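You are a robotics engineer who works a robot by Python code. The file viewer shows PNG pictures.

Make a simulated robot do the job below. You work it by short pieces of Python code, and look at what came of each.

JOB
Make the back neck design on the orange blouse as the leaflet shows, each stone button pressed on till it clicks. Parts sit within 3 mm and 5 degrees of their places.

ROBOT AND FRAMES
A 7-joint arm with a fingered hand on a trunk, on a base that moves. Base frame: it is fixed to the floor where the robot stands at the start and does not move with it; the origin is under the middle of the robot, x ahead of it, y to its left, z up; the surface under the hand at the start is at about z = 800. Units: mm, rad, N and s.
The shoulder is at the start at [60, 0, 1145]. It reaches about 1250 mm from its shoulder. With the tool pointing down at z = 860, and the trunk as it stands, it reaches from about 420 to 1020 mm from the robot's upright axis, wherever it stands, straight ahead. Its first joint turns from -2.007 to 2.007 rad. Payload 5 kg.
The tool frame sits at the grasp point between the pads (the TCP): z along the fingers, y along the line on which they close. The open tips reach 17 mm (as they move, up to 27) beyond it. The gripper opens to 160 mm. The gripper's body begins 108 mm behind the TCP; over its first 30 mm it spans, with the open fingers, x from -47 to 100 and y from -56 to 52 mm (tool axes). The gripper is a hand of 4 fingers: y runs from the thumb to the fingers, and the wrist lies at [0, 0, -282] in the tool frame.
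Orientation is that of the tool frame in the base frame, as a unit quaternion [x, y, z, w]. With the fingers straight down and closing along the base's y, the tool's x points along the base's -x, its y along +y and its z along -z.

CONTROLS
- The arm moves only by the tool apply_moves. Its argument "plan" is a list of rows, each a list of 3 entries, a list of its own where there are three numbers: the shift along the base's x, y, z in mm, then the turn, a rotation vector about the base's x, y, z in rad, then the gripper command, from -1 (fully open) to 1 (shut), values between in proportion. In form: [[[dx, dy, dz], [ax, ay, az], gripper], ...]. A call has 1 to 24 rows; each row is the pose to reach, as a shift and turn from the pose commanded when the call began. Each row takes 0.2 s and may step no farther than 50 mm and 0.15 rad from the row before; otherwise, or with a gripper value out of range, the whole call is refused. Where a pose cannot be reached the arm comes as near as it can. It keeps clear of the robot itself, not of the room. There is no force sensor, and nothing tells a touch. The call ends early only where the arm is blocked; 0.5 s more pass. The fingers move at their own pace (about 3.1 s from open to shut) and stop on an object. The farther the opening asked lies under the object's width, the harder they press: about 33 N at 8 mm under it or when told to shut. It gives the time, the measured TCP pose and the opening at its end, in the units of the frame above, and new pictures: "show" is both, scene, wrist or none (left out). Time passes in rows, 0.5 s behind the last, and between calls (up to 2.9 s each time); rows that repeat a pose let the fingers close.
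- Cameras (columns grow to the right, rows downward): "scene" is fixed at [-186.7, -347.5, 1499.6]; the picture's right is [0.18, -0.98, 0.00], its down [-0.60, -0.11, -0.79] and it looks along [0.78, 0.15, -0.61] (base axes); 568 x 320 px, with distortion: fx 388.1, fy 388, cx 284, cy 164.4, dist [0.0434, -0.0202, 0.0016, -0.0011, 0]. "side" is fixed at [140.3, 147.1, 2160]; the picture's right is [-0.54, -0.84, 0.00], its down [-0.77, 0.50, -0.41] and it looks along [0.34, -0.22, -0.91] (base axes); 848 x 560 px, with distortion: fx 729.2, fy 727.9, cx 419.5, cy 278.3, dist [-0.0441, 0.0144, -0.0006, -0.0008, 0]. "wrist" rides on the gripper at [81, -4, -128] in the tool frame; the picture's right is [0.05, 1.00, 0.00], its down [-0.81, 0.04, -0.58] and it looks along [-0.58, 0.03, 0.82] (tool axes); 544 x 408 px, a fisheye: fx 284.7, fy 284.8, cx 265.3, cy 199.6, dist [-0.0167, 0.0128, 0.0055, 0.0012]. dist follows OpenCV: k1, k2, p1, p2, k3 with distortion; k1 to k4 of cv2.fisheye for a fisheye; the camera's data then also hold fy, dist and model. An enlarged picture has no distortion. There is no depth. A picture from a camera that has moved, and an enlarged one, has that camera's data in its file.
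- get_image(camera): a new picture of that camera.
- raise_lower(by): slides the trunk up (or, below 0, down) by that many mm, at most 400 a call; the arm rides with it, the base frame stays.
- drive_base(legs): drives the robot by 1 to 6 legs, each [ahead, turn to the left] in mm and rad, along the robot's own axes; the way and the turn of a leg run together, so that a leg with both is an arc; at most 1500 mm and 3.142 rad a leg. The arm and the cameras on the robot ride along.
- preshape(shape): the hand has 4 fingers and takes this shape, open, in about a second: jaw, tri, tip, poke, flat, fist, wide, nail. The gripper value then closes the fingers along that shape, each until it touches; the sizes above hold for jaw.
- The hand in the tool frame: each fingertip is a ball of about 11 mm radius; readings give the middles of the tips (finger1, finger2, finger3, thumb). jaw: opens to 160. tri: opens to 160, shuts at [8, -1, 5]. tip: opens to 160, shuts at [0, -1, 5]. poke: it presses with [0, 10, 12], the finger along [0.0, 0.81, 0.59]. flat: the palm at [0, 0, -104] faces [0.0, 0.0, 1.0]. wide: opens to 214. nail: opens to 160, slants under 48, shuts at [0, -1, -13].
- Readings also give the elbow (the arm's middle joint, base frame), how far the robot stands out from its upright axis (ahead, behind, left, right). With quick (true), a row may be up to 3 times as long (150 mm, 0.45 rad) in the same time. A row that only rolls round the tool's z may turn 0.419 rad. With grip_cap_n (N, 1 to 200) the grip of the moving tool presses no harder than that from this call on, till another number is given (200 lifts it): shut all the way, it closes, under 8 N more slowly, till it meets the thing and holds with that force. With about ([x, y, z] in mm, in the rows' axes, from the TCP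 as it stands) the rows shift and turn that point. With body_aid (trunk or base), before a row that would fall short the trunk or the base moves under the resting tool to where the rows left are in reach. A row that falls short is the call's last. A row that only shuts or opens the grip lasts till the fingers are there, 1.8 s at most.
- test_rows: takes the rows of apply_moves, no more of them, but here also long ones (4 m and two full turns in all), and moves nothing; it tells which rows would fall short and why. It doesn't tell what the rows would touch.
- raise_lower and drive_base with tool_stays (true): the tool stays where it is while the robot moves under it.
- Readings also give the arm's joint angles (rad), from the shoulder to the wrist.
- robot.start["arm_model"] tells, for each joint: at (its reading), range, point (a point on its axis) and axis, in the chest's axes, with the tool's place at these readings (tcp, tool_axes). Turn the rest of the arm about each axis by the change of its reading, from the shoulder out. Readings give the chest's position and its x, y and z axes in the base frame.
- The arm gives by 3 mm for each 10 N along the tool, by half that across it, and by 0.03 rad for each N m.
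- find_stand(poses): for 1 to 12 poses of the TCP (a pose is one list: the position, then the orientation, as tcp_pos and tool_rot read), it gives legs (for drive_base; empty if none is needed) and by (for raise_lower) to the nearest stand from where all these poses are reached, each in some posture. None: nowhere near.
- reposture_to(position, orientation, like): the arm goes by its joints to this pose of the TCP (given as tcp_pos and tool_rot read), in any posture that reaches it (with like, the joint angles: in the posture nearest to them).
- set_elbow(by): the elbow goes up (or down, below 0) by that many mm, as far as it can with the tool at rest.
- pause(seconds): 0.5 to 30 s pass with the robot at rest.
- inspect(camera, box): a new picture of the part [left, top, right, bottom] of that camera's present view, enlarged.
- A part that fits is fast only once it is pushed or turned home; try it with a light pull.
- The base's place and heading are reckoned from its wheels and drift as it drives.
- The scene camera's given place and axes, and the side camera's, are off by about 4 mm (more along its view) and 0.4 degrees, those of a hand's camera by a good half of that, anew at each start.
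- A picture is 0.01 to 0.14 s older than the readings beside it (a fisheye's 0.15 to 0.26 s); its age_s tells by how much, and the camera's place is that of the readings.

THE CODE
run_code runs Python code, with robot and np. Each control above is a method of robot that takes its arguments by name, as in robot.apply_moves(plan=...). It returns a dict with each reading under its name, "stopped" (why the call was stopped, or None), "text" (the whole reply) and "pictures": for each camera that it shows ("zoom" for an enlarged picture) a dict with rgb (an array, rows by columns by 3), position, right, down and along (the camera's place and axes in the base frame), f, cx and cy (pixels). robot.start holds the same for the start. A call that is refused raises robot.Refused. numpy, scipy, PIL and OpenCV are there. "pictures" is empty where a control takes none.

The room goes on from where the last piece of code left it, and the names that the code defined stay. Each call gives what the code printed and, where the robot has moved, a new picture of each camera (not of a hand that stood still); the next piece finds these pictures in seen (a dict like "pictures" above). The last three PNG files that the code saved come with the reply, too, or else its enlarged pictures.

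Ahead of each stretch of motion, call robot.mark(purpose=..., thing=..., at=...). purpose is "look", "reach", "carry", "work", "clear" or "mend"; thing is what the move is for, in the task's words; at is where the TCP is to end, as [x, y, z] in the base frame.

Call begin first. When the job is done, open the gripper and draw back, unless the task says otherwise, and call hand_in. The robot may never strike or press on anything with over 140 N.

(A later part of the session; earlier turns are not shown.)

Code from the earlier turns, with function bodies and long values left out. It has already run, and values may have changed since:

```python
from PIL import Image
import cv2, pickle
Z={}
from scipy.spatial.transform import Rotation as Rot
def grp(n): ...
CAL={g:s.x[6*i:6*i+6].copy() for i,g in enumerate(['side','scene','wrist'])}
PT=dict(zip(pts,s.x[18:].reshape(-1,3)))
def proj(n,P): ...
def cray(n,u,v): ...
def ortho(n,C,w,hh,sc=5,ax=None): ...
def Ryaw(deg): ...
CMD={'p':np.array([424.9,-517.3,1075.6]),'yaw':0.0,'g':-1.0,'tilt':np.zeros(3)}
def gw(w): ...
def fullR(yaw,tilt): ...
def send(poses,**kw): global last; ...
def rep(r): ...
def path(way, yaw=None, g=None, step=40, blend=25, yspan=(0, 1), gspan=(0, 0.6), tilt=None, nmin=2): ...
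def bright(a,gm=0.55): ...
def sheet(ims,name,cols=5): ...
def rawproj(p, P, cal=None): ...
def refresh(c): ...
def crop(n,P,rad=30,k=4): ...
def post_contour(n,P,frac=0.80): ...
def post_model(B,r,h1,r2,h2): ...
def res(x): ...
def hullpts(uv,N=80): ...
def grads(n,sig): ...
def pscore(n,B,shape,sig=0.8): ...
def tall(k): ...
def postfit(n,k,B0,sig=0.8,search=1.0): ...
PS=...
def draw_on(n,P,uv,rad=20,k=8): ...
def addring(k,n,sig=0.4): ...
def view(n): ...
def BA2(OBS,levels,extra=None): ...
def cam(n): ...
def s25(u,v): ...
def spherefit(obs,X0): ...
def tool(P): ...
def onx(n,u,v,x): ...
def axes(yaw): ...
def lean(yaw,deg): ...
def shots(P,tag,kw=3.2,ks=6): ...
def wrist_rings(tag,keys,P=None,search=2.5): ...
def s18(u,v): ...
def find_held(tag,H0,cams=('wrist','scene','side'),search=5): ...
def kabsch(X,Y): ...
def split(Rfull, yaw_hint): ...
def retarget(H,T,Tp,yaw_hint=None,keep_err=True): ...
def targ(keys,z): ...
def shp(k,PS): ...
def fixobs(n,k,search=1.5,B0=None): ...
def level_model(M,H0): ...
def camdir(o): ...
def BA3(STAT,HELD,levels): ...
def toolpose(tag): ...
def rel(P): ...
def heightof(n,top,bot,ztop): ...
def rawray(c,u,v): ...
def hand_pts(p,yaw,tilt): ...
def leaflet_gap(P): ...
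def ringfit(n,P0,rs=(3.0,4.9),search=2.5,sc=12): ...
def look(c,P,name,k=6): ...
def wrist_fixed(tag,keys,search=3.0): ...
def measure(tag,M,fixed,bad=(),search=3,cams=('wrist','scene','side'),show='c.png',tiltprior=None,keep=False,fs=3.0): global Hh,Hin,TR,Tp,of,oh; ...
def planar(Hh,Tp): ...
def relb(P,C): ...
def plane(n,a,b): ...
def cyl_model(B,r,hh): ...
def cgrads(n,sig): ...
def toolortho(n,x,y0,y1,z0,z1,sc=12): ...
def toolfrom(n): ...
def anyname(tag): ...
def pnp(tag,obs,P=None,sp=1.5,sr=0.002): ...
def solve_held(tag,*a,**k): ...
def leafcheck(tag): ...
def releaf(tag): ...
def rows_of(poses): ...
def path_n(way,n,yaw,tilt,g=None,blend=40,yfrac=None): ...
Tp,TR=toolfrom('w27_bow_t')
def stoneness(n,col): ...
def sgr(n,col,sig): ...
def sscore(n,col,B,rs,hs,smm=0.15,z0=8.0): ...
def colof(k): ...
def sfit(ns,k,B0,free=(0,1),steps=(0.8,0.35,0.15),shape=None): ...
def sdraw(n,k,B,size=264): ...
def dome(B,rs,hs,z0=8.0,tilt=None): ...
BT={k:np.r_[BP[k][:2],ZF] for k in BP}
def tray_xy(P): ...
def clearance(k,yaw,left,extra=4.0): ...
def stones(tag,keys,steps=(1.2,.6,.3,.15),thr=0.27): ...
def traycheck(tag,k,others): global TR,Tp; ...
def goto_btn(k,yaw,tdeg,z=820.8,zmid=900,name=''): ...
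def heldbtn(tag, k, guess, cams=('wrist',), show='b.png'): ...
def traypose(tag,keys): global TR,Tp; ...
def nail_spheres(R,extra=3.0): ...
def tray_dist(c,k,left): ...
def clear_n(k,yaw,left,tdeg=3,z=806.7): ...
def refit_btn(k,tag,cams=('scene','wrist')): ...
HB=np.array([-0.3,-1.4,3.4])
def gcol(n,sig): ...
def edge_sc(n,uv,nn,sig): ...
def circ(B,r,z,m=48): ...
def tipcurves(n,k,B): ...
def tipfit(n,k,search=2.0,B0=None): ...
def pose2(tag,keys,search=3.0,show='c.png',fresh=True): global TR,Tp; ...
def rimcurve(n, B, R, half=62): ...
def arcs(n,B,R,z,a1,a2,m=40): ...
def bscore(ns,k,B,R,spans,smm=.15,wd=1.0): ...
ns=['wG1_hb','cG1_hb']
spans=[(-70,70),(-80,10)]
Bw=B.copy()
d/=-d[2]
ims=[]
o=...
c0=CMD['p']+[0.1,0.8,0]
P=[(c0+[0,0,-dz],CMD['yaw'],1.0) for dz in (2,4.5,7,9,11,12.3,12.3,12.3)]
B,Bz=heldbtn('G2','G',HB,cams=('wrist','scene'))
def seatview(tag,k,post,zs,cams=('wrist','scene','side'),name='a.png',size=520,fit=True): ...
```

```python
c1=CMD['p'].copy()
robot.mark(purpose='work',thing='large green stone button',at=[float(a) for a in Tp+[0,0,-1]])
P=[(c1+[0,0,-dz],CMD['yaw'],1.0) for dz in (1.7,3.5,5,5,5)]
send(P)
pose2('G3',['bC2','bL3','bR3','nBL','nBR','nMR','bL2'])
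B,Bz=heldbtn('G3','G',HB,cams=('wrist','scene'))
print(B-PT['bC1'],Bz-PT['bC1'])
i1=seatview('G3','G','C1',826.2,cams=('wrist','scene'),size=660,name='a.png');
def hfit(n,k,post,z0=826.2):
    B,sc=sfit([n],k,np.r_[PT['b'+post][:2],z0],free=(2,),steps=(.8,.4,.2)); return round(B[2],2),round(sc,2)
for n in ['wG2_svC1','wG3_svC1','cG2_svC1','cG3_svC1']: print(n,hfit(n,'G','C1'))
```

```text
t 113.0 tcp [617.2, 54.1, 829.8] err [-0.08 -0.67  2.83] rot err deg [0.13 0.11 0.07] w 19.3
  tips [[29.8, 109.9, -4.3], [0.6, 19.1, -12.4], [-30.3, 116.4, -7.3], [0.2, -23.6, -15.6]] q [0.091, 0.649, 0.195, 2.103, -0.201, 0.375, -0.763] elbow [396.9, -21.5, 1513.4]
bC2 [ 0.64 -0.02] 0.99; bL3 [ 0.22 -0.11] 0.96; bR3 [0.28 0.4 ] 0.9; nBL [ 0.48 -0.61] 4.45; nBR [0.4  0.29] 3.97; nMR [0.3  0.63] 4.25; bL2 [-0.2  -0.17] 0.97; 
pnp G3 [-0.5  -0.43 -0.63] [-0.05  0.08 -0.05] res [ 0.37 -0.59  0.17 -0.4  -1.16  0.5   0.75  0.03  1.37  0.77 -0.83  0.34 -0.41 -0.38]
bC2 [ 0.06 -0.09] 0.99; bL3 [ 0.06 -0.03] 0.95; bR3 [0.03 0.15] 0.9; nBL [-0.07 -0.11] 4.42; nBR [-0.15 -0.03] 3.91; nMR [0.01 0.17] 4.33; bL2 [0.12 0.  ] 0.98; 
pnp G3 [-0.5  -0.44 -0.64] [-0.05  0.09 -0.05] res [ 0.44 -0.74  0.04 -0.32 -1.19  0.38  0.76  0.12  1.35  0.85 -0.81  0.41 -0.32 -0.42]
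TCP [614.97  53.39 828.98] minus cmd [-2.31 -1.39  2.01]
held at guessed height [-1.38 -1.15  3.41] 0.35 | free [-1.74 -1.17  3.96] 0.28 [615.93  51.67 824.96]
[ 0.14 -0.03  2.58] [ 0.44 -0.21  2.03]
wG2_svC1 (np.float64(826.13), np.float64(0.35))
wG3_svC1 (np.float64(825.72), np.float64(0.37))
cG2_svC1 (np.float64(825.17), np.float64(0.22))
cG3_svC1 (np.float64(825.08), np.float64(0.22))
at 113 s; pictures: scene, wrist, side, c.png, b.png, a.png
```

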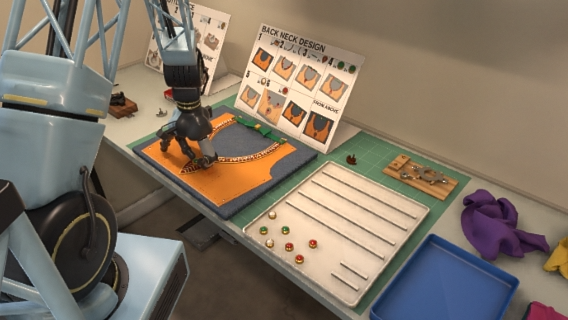

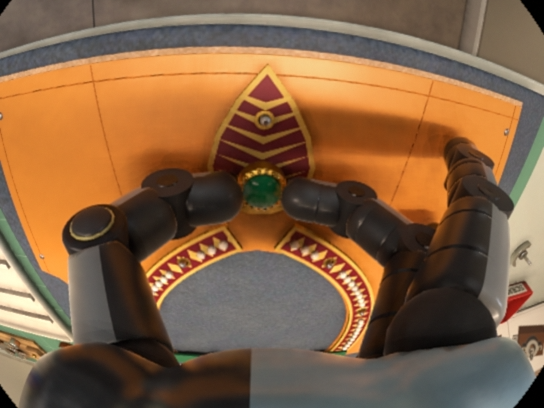

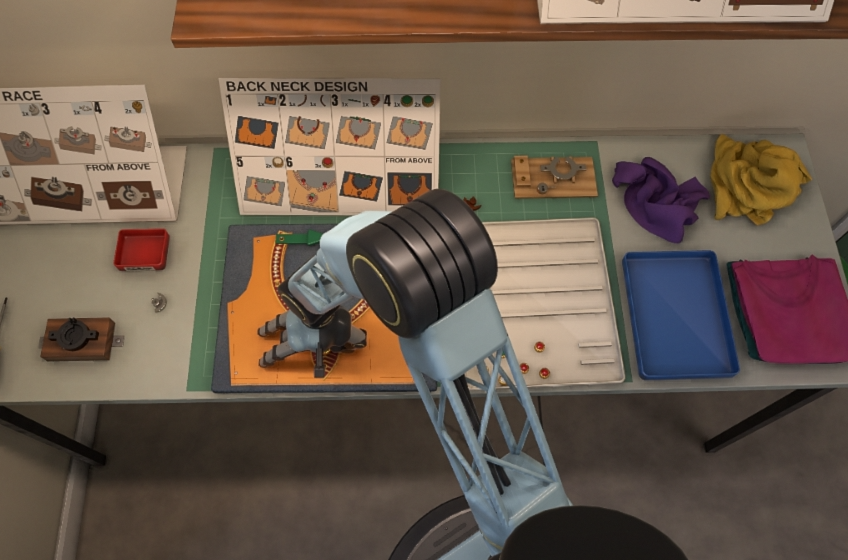

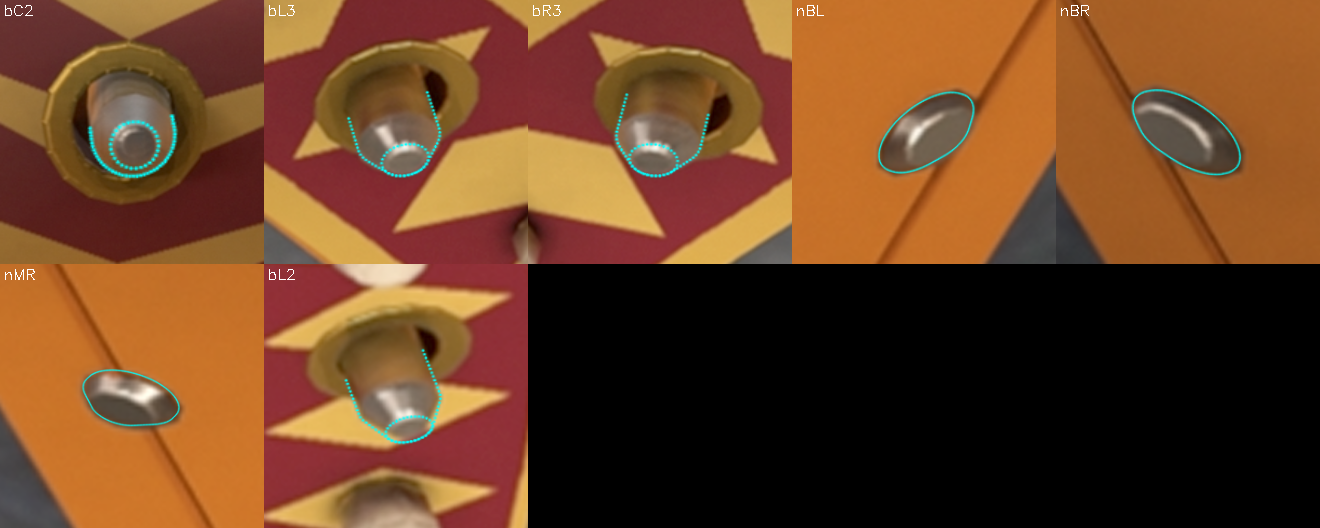

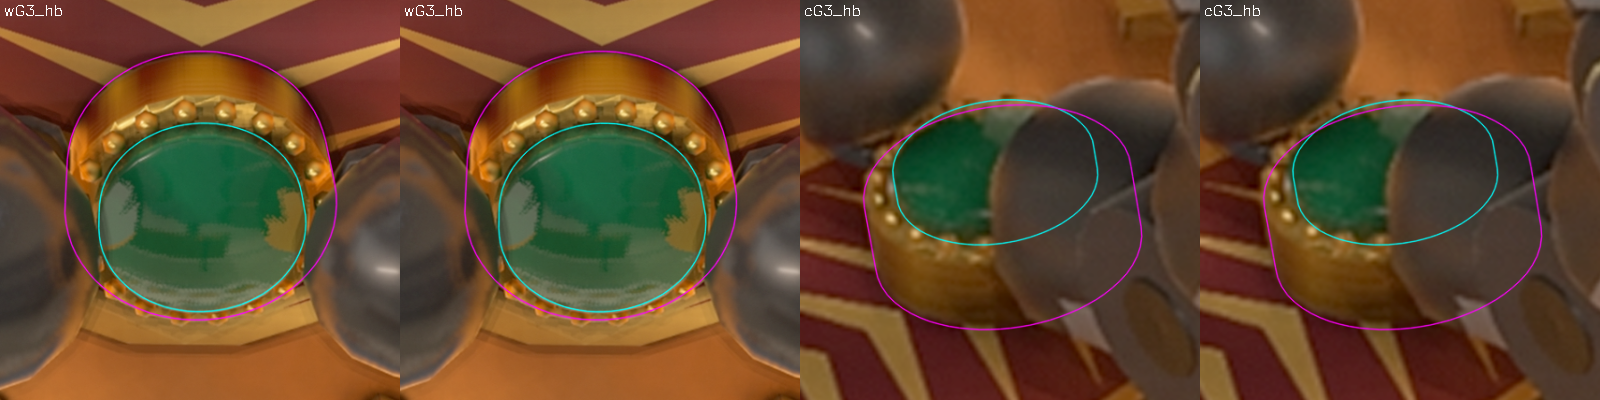

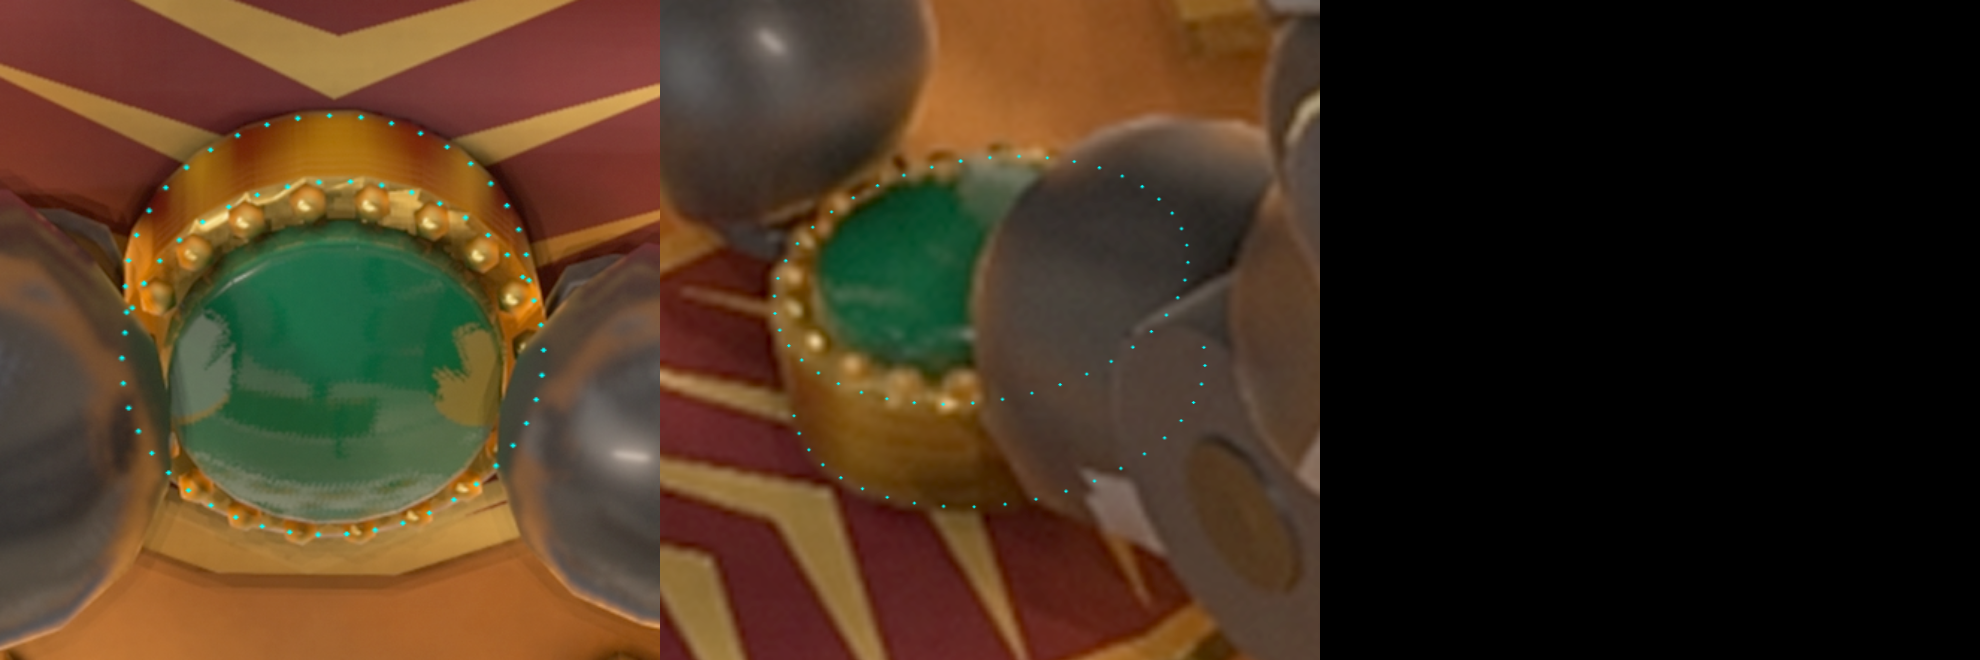

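```python
c2=CMD['p'].copy()
robot.mark(purpose='work',thing='large green stone button (light pull)',at=[float(a) for a in Tp+[0,0,3.5]])
P=[(c2+[0,0,dz],CMD['yaw'],1.0) for dz in (3,6,8.5,8.5,8.5)]
send(P)
pose2('G4',['bC2','bL3','bR3','nBL','nBR','nMR','bL2'])
i1=seatview('G4','G','C1',826.0,cams=('wrist','scene'),size=660,name='a.png');
for n in ['wG4_svC1','cG4_svC1']: print(n,hfit(n,'G','C1',827.5))
```

```text
t 114.1 tcp [617.8, 54.4, 833.9] err [ 0.52 -0.37 -1.57] rot err deg [0.16 0.22 0.07] w 17.1
  tips [[29.8, 109.9, -4.3], [-0.1, 18.3, -12.0], [-30.3, 116.4, -7.3], [0.1, -23.1, -13.9]] q [0.094, 0.642, 0.201, 2.103, -0.199, 0.382, -0.764] elbow [391.2, -22.8, 1518.1]
bC2 [0.46 0.1 ] 0.95; bL3 [-0.44  0.19] 0.98; bR3 [-0.17  1.06] 0.93; nBL [ 0.03 -0.71] 4.41; nBR [0.87 1.18] 4.2; nMR [0.29 2.11] 4.48; bL2 [-0.71  0.13] 1.0; 
pnp G4 [-0.25  0.01 -1.06] [-0.03 -0.03 -0.05] res [ 0.33 -0.94  0.31  0.25 -0.93  0.75  0.59  0.13  1.32  0.63 -0.94  0.27 -0.46 -0.97]
bC2 [ 0.09 -0.09] 0.94; bL3 [-0.03  0.  ] 0.96; bR3 [-0.03  0.18] 0.92; nBL [-0.08 -0.1 ] 4.21; nBR [-0.15 -0.07] 4.24; nMR [0.02 0.18] 4.23; bL2 [0.24 0.  ] 1.01; 
pnp G4 [-0.27  0.01 -1.06] [-0.02 -0.02 -0.05] res [ 0.42 -1.06  0.19  0.16 -1.    0.74  0.7   0.18  1.42  0.67 -0.92  0.42 -0.51 -0.95]
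TCP [614.97  53.63 832.38] minus cmd [-2.31 -1.15 -3.09]
wG4_svC1 (np.float64(825.74), np.float64(0.4))
cG4_svC1 (np.float64(825.12), np.float64(0.17))
at 114 s; pictures: scene, wrist, side, c.png, a.png
```

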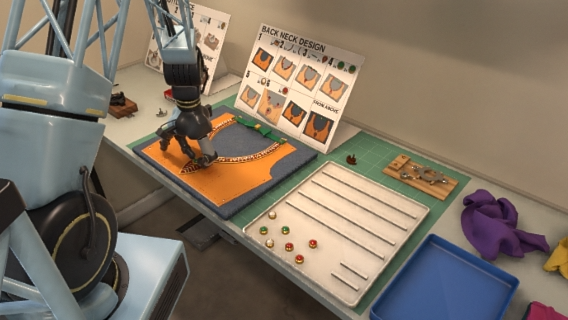

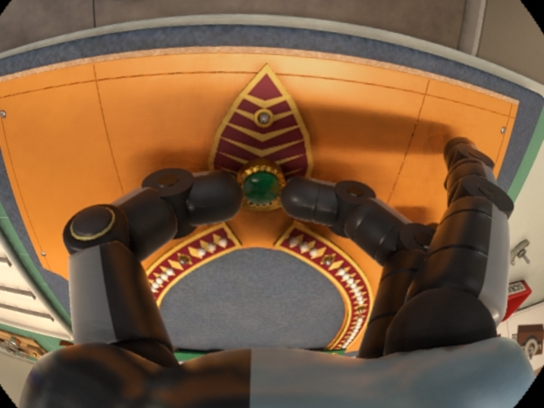

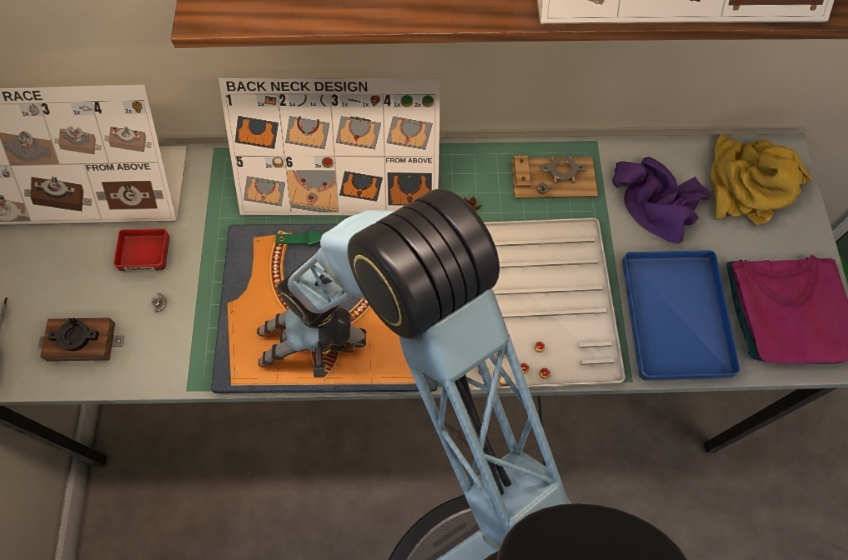

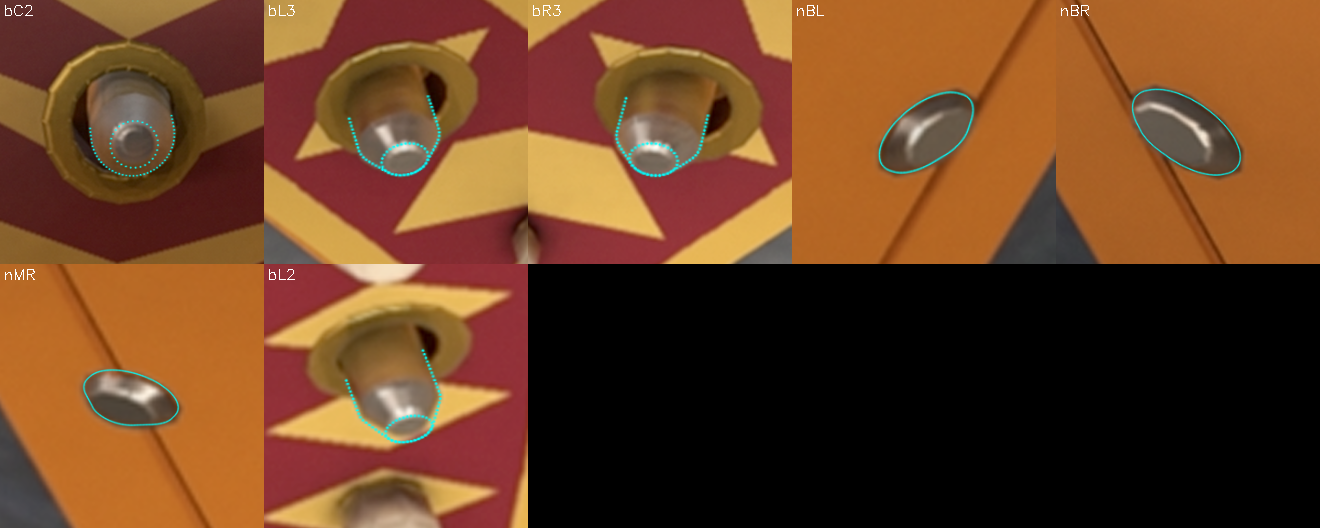

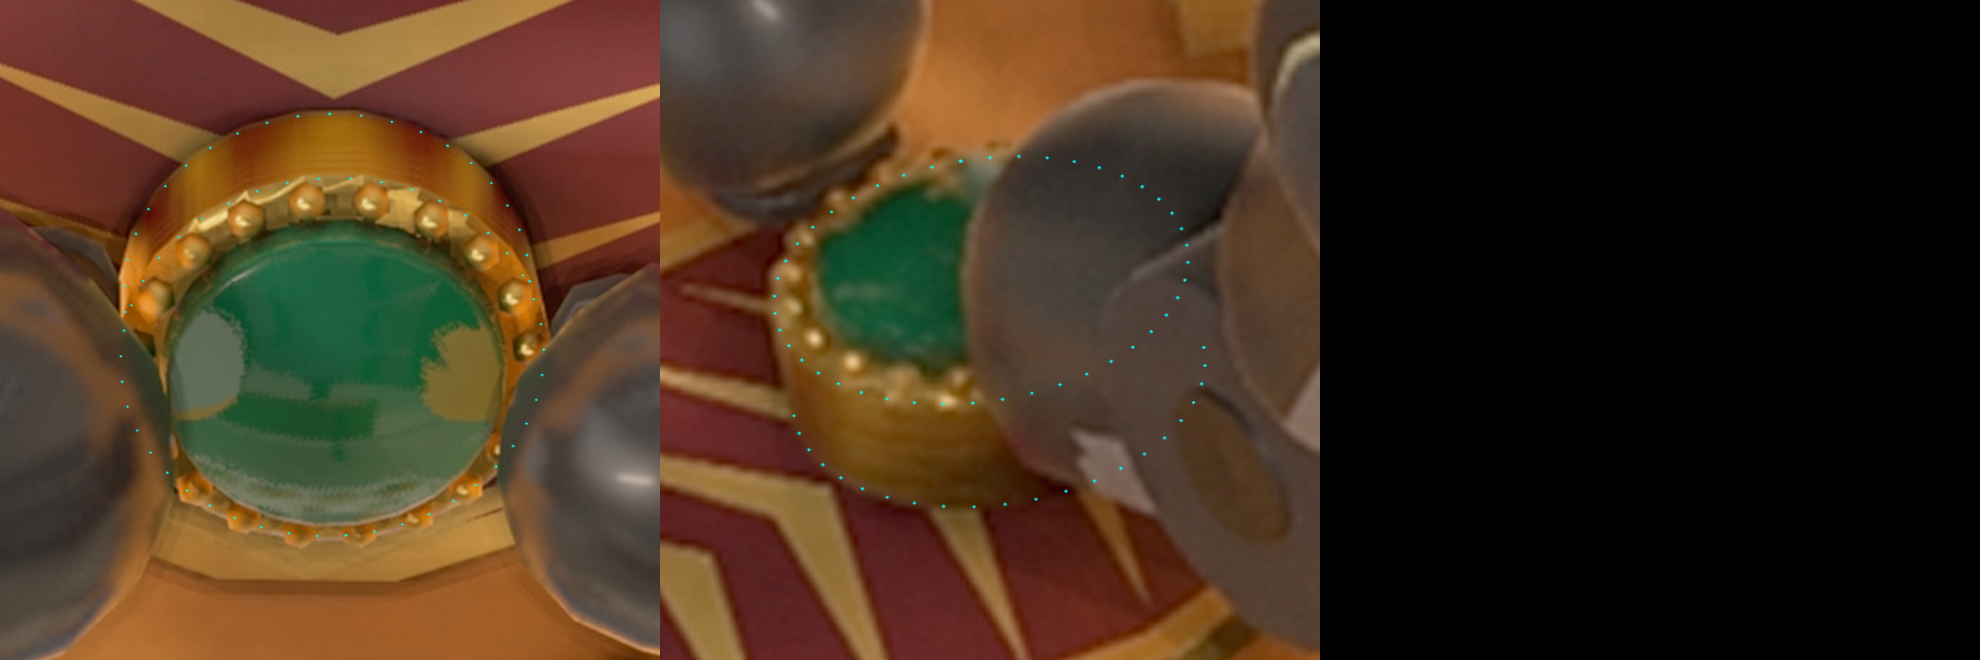

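```python
order=['g1','g2','w1','w2','r1','r2','r3']
for i,k in enumerate(order):
    left=order[i:]
    print(k,[(y,)+tuple(np.round(clear_n(k,y,left),1).tolist()) for y in (-60,-45,-30,-15,0,10,15,20,25,30,35,45,50,60)])
print('g2 first',[(y,)+tuple(np.round(clear_n('g2',y,order),1).tolist()) for y in (-30,-15,0,15,20,25,30,35,45)])
for post,ys in (('L1',(-32,-15,0)),('R1',(-32,-15,0))):
    print(post,[leaflet_gap([(np.r_[PT['b'+post][:2],832],y,1,lean(y,3))]) for y in ys])
```

```text
g1 [(-60, -4.3, 26.3, -7.4), (-45, 1.4, 30.1, -3.9), (-30, 9.2, 26.0, -2.1), (-15, 8.5, 29.4, -3.7), (0, 4.4, 32.6, -0.4), (10, 4.3, 35.6, 10.3), (15, 4.2, 34.6, 9.2), (20, 4.2, 33.1, 4.0), (25, 4.7, 32.2, -1.6), (30, 5.8, 32.0, -0.8), (35, 7.5, 31.0, 5.6), (45, 5.4, 30.8, 13.6), (50, 4.8, 31.8, 15.9), (60, 4.9, 34.2, 20.3)]
g2 [(-60, -4.6, 37.5, -11.0), (-45, -4.6, 48.3, -11.0), (-30, 0.4, 61.2, -11.0), (-15, 4.6, 74.7, -11.0), (0, 6.2, 86.5, -11.0), (10, 6.6, 86.5, -9.2), (15, 6.5, 86.5, -0.3), (20, 6.3, 84.8, 8.2), (25, 5.5, 81.4, 15.0), (30, 4.7, 77.9, 22.8), (35, 4.1, 74.4, 31.1), (45, 3.3, 67.4, 40.7), (50, 3.1, 64.0, 43.4), (60, -0.5, 57.3, 49.2)]
w1 [(-60, -3.2, 86.5, -11.0), (-45, -3.6, 86.5, -11.0), (-30, -3.6, 86.5, -11.0), (-15, -3.6, 86.5, -11.0), (0, -3.2, 86.5, -11.0), (10, -2.3, 86.5, -11.0), (15, -1.6, 82.6, -11.0), (20, -0.8, 75.9, -11.0), (25, 0.2, 69.0, -11.0), (30, 1.4, 62.1, -11.0), (35, 2.7, 55.1, -7.7), (45, 5.2, 41.1, 11.7), (50, 4.8, 34.2, 12.6), (60, 4.9, 21.7, 11.4)]
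w2 [(-60, -4.7, 86.5, -6.6), (-45, -1.7, 86.5, -3.4), (-30, 0.2, 86.5, -1.5), (-15, -4.6, 86.5, -3.2), (0, -4.6, 86.5, 5.4), (10, -4.5, 86.5, 20.8), (15, -3.6, 86.5, 24.9), (20, -3.6, 86.5, 29.9), (25, -3.6, 86.5, 35.6), (30, -3.6, 86.5, 41.5), (35, -3.6, 86.5, 47.1), (45, -3.6, 86.5, 57.0), (50, -3.5, 86.5, 61.1), (60, -3.4, 86.5, 67.4)]
r1 [(-60, 21.9, 69.3, -2.1), (-45, 22.0, 55.7, -2.1), (-30, 21.6, 43.3, 18.7), (-15, 13.7, 33.7, 8.5), (0, 7.6, 29.4, -7.4), (10, 5.6, 30.2, 3.5), (15, 5.4, 31.8, 6.3), (20, 5.7, 33.8, -0.6), (25, 5.4, 31.7, -6.1), (30, 5.6, 30.2, -7.5), (35, 6.4, 29.4, -2.7), (45, 6.8, 30.1, 8.4), (50, 5.7, 30.3, 11.9), (60, 5.0, 32.9, 14.8)]
r2 [(-60, -4.5, 86.5, -5.4), (-45, -4.9, 86.5, -7.5), (-30, -3.9, 86.5, -5.2), (-15, 2.4, 86.5, -7.5), (0, 8.7, 86.5, -5.4), (10, 7.2, 86.5, -0.4), (15, 6.6, 86.5, 8.2), (20, 6.3, 86.5, 15.1), (25, 6.0, 86.5, 19.5), (30, 5.1, 84.6, 24.4), (35, 4.4, 81.3, 29.4), (45, 3.6, 74.6, 38.5), (50, 3.3, 71.2, 42.4), (60, 3.2, 64.5, 48.5)]
r3 [(-60, -1.7, 86.5, 23.3), (-45, 0.8, 86.5, 12.2), (-30, 9.1, 86.5, -6.0), (-15, 8.3, 86.5, 12.4), (0, 4.5, 86.5, -6.4), (10, 2.1, 86.5, 11.1), (15, 1.0, 86.5, 17.7), (20, 0.1, 86.5, 23.0), (25, -0.7, 86.5, 28.6), (30, -1.3, 86.5, 34.3), (35, -1.8, 86.5, 39.7), (45, -2.5, 86.5, 49.3), (50, -2.7, 86.5, 53.4), (60, -2.8, 86.5, 59.6)]
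g2 first [(-30, 0.4, 61.2, -11.0), (-15, 1.8, 74.7, -11.0), (0, -4.1, 86.5, -11.0), (15, -4.5, 86.5, -0.3), (20, -4.4, 84.8, 8.2), (25, -3.6, 81.4, 15.0), (30, -1.9, 77.9, 22.8), (35, 0.7, 74.4, 31.1), (45, 3.3, 67.4, 40.7)]
L1 [array([31.]), array([49.]), array([28.])]
R1 [array([29.]), array([47.]), array([26.])]
at 114 s; pictures: none, as the robot has not moved
```

```python
ERT=np.array([0,-1.9,-2.4]); ZP=806.9
def to_btn(k,yaw,name,wrel,zmid=885,w=20,err=None,dz_end=0.0):
    err=ERT if err is None else err
    fw,ty=axes(yaw); tl=lean(yaw,3); gT=np.r_[BT[k][:2],ZP]+1.5*ty; g=gT-err+[0,0,dz_end]
    c=CMD['p'].copy()
    robot.mark(purpose='clear',thing='stone button just pressed on',at=[float(a) for a in c+[0,0,20]])
    send([(c,CMD['yaw'],gw(wrel)),(c+[0,0,3],CMD['yaw'],gw(wrel)),(c+[0,0,12],CMD['yaw'],gw(wrel))],grip_cap_n=10) if False else None
    pre=[(c+[0,0,0],CMD['yaw'],gw(wrel),CMD['tilt']),(c+[0,0,4],CMD['yaw'],gw(wrel),CMD['tilt']),(c+[0,0,14],CMD['yaw'],gw(wrel),CMD['tilt'])]
    sv=dict(CMD); CMD.update(p=c+[0,0,14],g=gw(wrel))
    d=(g-c)*[1,1,0]; d/=np.linalg.norm(d)
    P=path([np.r_[(c+d*25)[:2],zmid],np.r_[(g-d*15)[:2],zmid-12],g+[0,0,32],g+[0,0,13]],yaw=yaw,tilt=tl,g=gw(w),step=46,yspan=(.08,.85),gspan=(.1,.4),blend=40)
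    CMD.update(sv)
    P=pre+P+[(g+[0,0,dz],yaw,gw(w),tl) for dz in (6,2,0,0,0)]
    robot.mark(purpose='reach',thing=name,at=[float(a) for a in gT])
    return P
P=to_btn('g1',12,'small green stone button',25)
for q in P: print(np.round(q[0],1),round(q[1],1),round(q[2],3))
t=robot.test_rows(plan=rows_of(P[:24]))['text']; print(t)
assert 'every row is in reach' in t and len(P)<=24
send(P,grip_cap_n=10)
traycheck('g1a','g1',['g2','w1','w2','r1','r2','r3'])
```

```text
[617.3  54.8 835.5] -32.0 0.688
[617.3  54.8 839.5] -32.0 0.688
[617.3  54.8 849.5] -32.0 0.688
[612.4  47.4 860.8] -32.0 0.688
[599.7  28.3 877.7] -30.2 0.69
[576.2  -7.  883. ] -23.9 0.713
[552.3 -43.  881.3] -17.5 0.736
[528.5 -78.9 879.6] -11.2 0.75
[ 504.6 -114.8  877.9] -4.8 0.75
[ 480.7 -150.7  876.2] 1.5 0.75
[ 456.8 -186.6  874.4] 7.9 0.75
[ 434.3 -220.6  862.9] 12.0 0.75
[ 428.3 -229.6  836.6] 12.0 0.75
[ 427.7 -230.4  822.3] 12.0 0.75
[ 427.7 -230.4  815.3] 12 0.75
[ 427.7 -230.4  811.3] 12 0.75
[ 427.7 -230.4  809.3] 12 0.75
[ 427.7 -230.4  809.3] 12 0.75
[ 427.7 -230.4  809.3] 12 0.75
every row is in reach
fingertips at the last pose, as now bent (base frame): [[375.0, -129.0, 818.0], [424.0, -214.0, 821.0], [433.0, -112.0, 821.0], [433.0, -254.0, 821.0]]
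t 118.9 tcp [427.5, -231.6, 809.0] err [-0.24 -1.18 -0.3 ] rot err deg [0.1  0.15 0.18] w 19.6
  tips [[30.6, 121.9, -12.1], [0.1, 21.0, -12.4], [-30.5, 124.7, -15.4], [0.2, -21.7, -13.7]] q [0.869, 0.62, 0.316, 2.356, -0.571, 0.272, -1.829] elbow [277.3, -238.1, 1527.1]
g1 [-0.93 -0.81] 0.46; g2 [-1.2   1.89] 0.07; w1 [-0.55 -0.09] 0.43; w2 [-1.35 -0.18] 0.39; r1 [-0.84 -0.85] 0.45; r2 [-0.9  -0.82] 0.39; r3 [-0.98 -0.52] 0.4; 
pnp g1a [0.36 0.84 1.07] [ 0.04 -0.04  0.05] res [ 2.62  1.26 -0.98 -0.94 -3.52  2.17  0.85 -0.11  2.24 -0.43 -1.91 -1.55]
g1 [-0.06 -0.3 ] 0.36; g2 [-0.02 -0.76] 0.06; w1 [0.05 0.46] 0.33; w2 [-0.39  0.1 ] 0.28; r1 [-0.01 -0.24] 0.33; r2 [ 0.13 -0.4 ] 0.29; r3 [-0.01  0.19] 0.31; 
pnp g1a [0.39 0.85 1.24] [ 0.04 -0.06  0.08] res [ 2.49  0.87 -2.59 -0.62 -2.05  2.52  1.22  0.39  3.71 -0.95 -2.72 -1.54]
TCP [ 426.72 -232.62  807.59] minus cmd [-1.02 -2.2  -1.71] button base in tool [-1.08 -1.65  4.1 ]
at 119 s; pictures: scene, wrist, side, c.png, a.png
```

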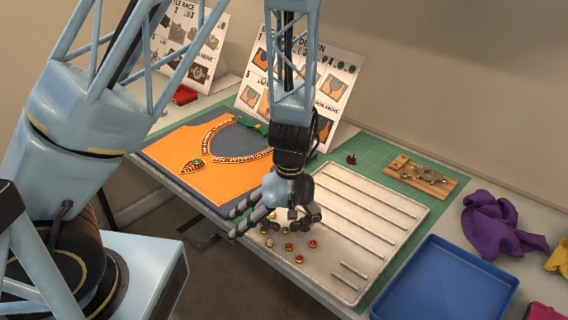

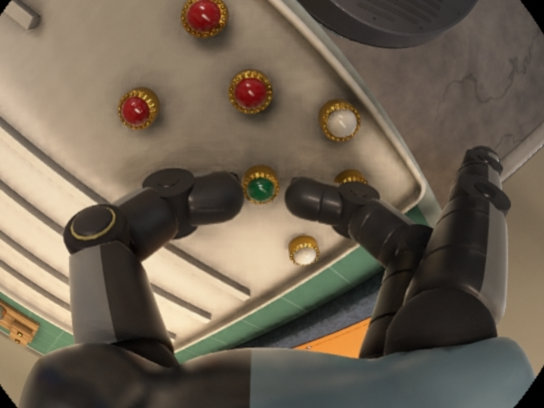

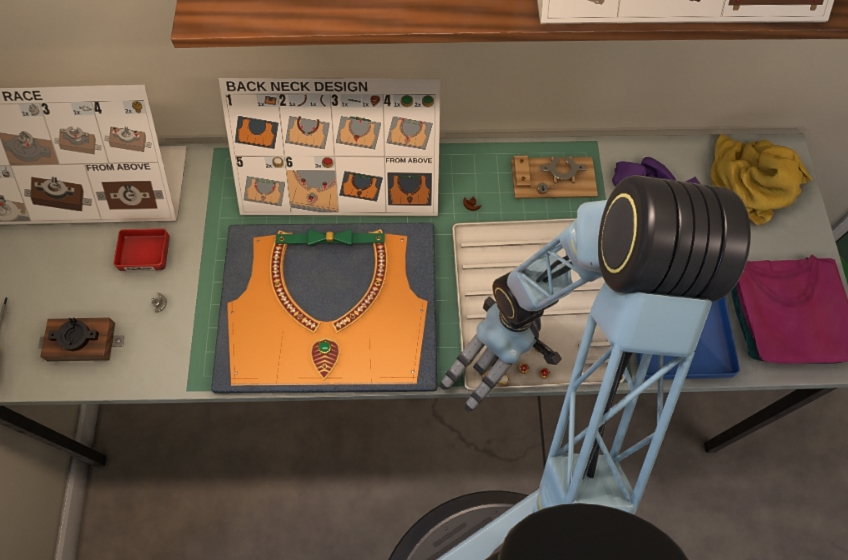

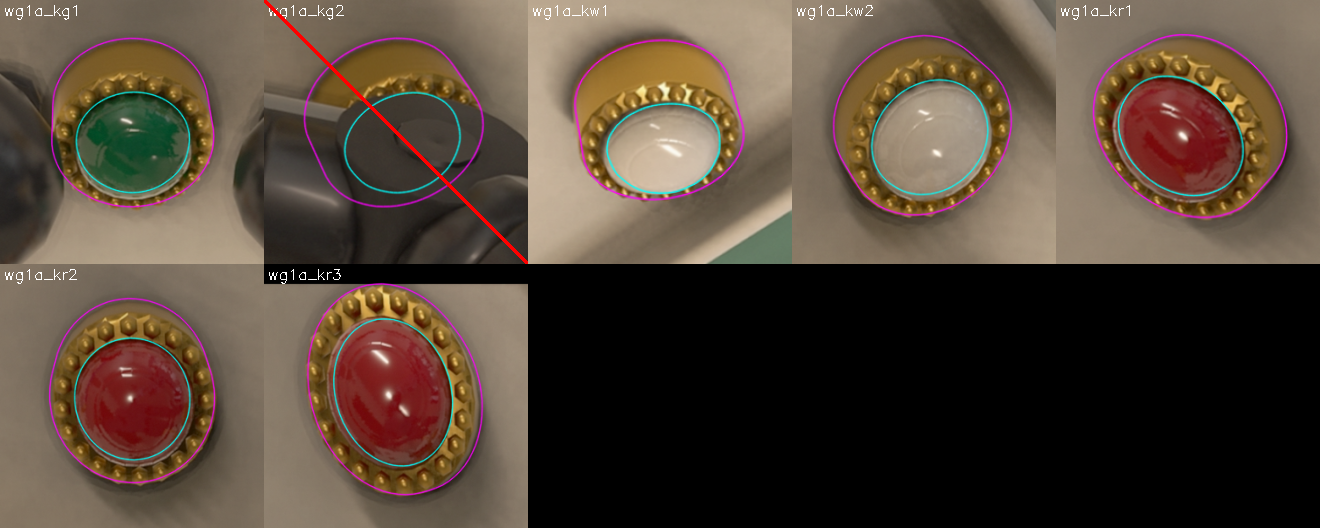

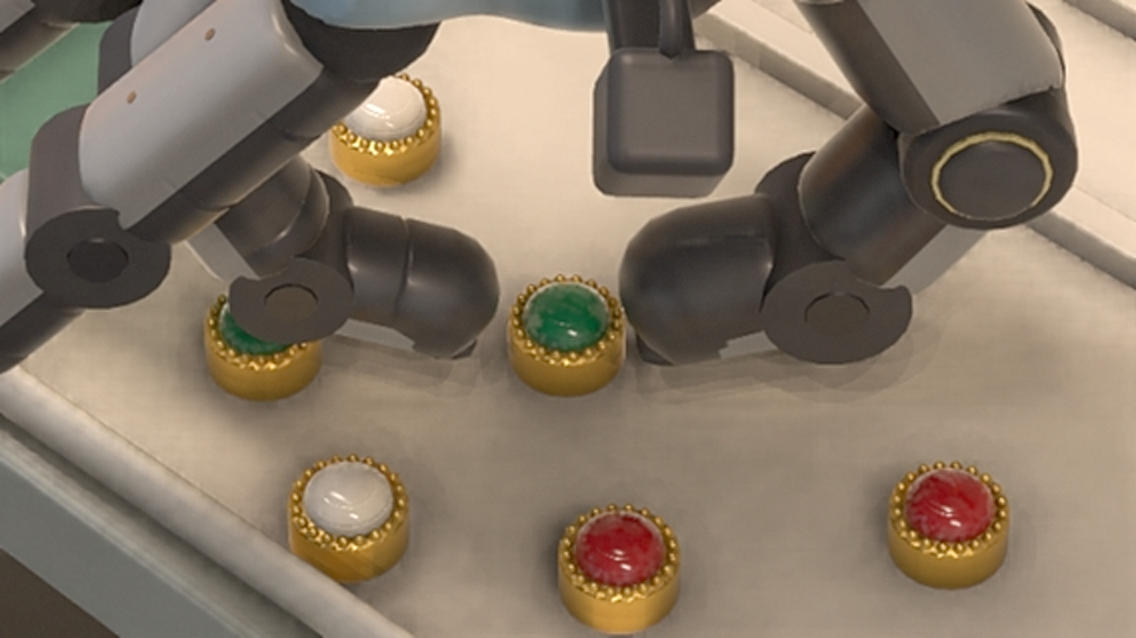

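```python
def grab(k,name,want=(0,-1.5,3.2)):
    global HBg
    d=TR.apply(tool(BT[k])-np.array(want)); c=CMD['p']+d; print('corr',d)
    robot.mark(purpose='reach',thing=name,at=[float(a) for a in Tp+d])
    y=CMD['yaw']
    r=send([(c,y,CMD['g']),(c,y,1.0),(c,y,1.0)],grip_cap_n=3)
    return r
r=grab('g1','small green stone button')
traypose('g1b',['w1','w2','r1','r2','r3'])
B,Bz=heldbtn('g1b','g1',np.array([0,-1.5,3.2]),cams=('wrist','scene'))
p=look('scene',BT['g1']+[0,0,8],'cg1b_m',7); Image.fromarray(bright(cv2.resize(p['rgb'],None,fx=2,fy=2,interpolation=cv2.INTER_CUBIC),.75)).save('a.png')
```

```text
corr [ 1.07  0.13 -0.91]
t 120.4 tcp [428.8, -230.7, 809.4] err [-0.02 -0.4   1.01] rot err deg [0.1  0.15 0.18] w 12.9
  tips [[30.1, 114.3, -6.0], [-0.3, 15.8, -11.7], [-29.8, 115.0, -6.1], [0.1, -20.5, -14.0]] q [0.866, 0.621, 0.314, 2.354, -0.571, 0.271, -1.827] elbow [281.1, -236.4, 1530.3]
w1 [-0.85  2.08] 0.44; w2 [-1.59  2.15] 0.4; r1 [-1.25  1.69] 0.45; r2 [-1.21  1.55] 0.39; r3 [-1.19  1.96] 0.41; 
pnp g1b [-2.08  0.67  0.64] [ 0.05 -0.03  0.01] res [ 0.41 -0.72 -2.56  2.37  0.69  0.41  3.2   0.2  -1.41 -2.1 ]
w1 [0.03 0.24] 0.33; w2 [-0.42 -0.03] 0.29; r1 [-0.07 -0.13] 0.32; r2 [ 0.08 -0.47] 0.3; r3 [-0.01  0.12] 0.3; 
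pnp g1b [-2.07  0.74  0.75] [ 0.06 -0.06  0.06] res [-0.67 -0.68 -0.86  2.64  0.79  0.65  4.64 -0.43 -1.79 -1.29]
TCP [ 427.91 -232.75  806.63] minus cmd [-0.91 -2.46 -1.76]
held at guessed height [ 0.26 -1.02  3.23] 0.31 | free [-0.35 -0.81  4.21] 0.33 [ 428.36 -233.24  802.38]
at 120 s; pictures: scene, wrist, side, b.png, a.png
```

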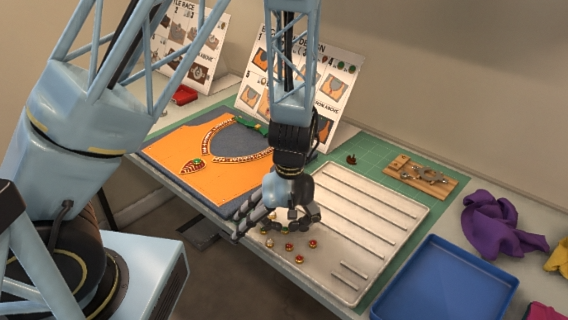

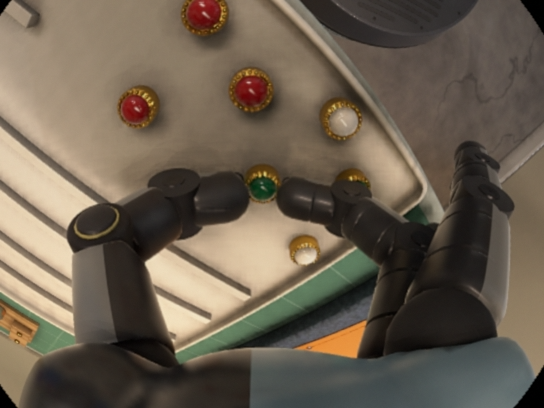

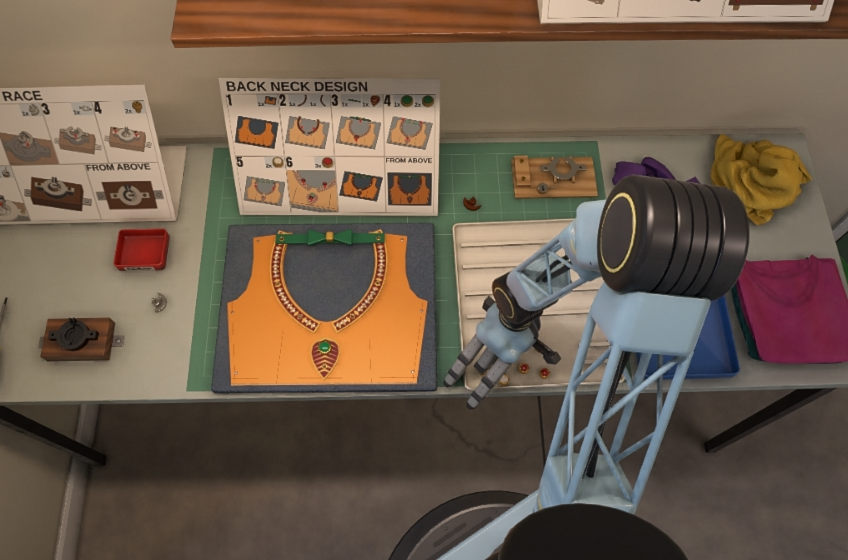

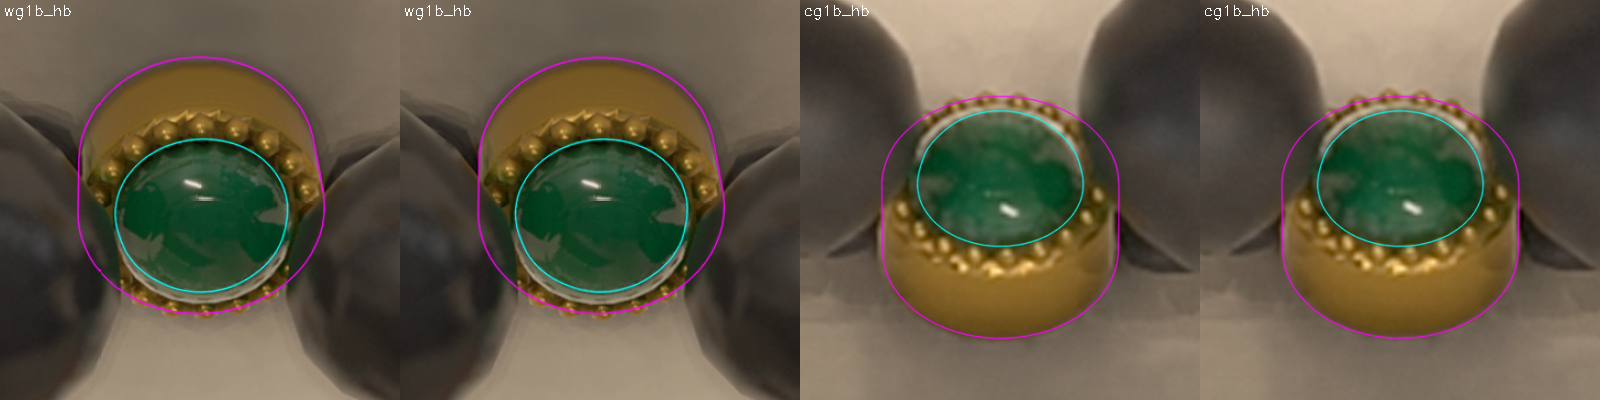

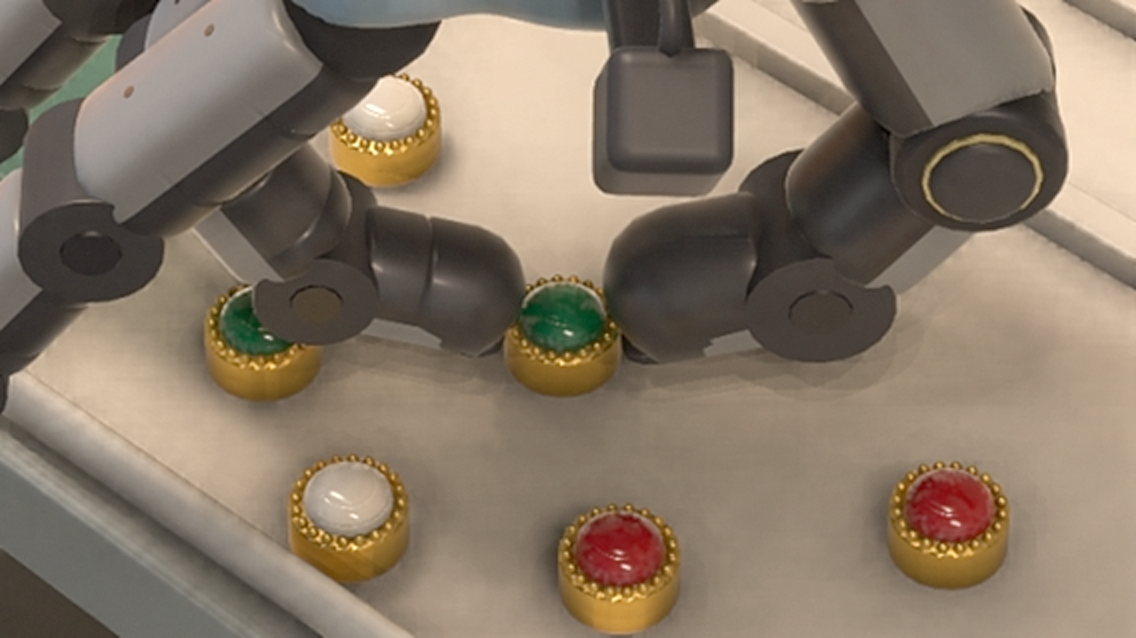

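```python
robot.mark(purpose='carry',thing='small green stone button',at=[float(a) for a in np.r_[PT['bL1'][:2],833]])
c=CMD['p'].copy()
r=send([(c+[0,0,dz],CMD['yaw'],1.0) for dz in (3,8,15,23,32,42)])
refresh('wrist'); 
Tp=np.array(r['tcp_pos']); TR=Rot.from_quat(r['tool_rot'])
CAL.pop('wg1c',None); refresh('scene')
n='wg1c_x'; look('wrist',Tp,n,5); Tp,TR=toolfrom(n)
B,Bz=heldbtn('g1c','g1',np.array([0,-1.0,3.2]),cams=('wrist','scene'))
```

```text
t 122.0 tcp [427.7, -231.1, 848.2] err [-1.12 -0.8  -2.19] rot err deg [-0.02  0.14  0.06] w 12.7
  tips [[29.5, 110.8, -3.4], [-0.3, 15.8, -11.7], [-30.6, 110.4, -4.9], [0.1, -20.5, -14.0]] q [0.955, 0.541, 0.415, 2.363, -0.513, 0.36, -1.881] elbow [241.0, -226.6, 1552.7]
held at guessed height [ 0.48 -0.98  3.2 ] 0.32 | free [ 0.97 -1.07  2.51] 0.29 [ 425.29 -233.64  845.82]
at 122 s; pictures: scene, wrist, side, b.png
```

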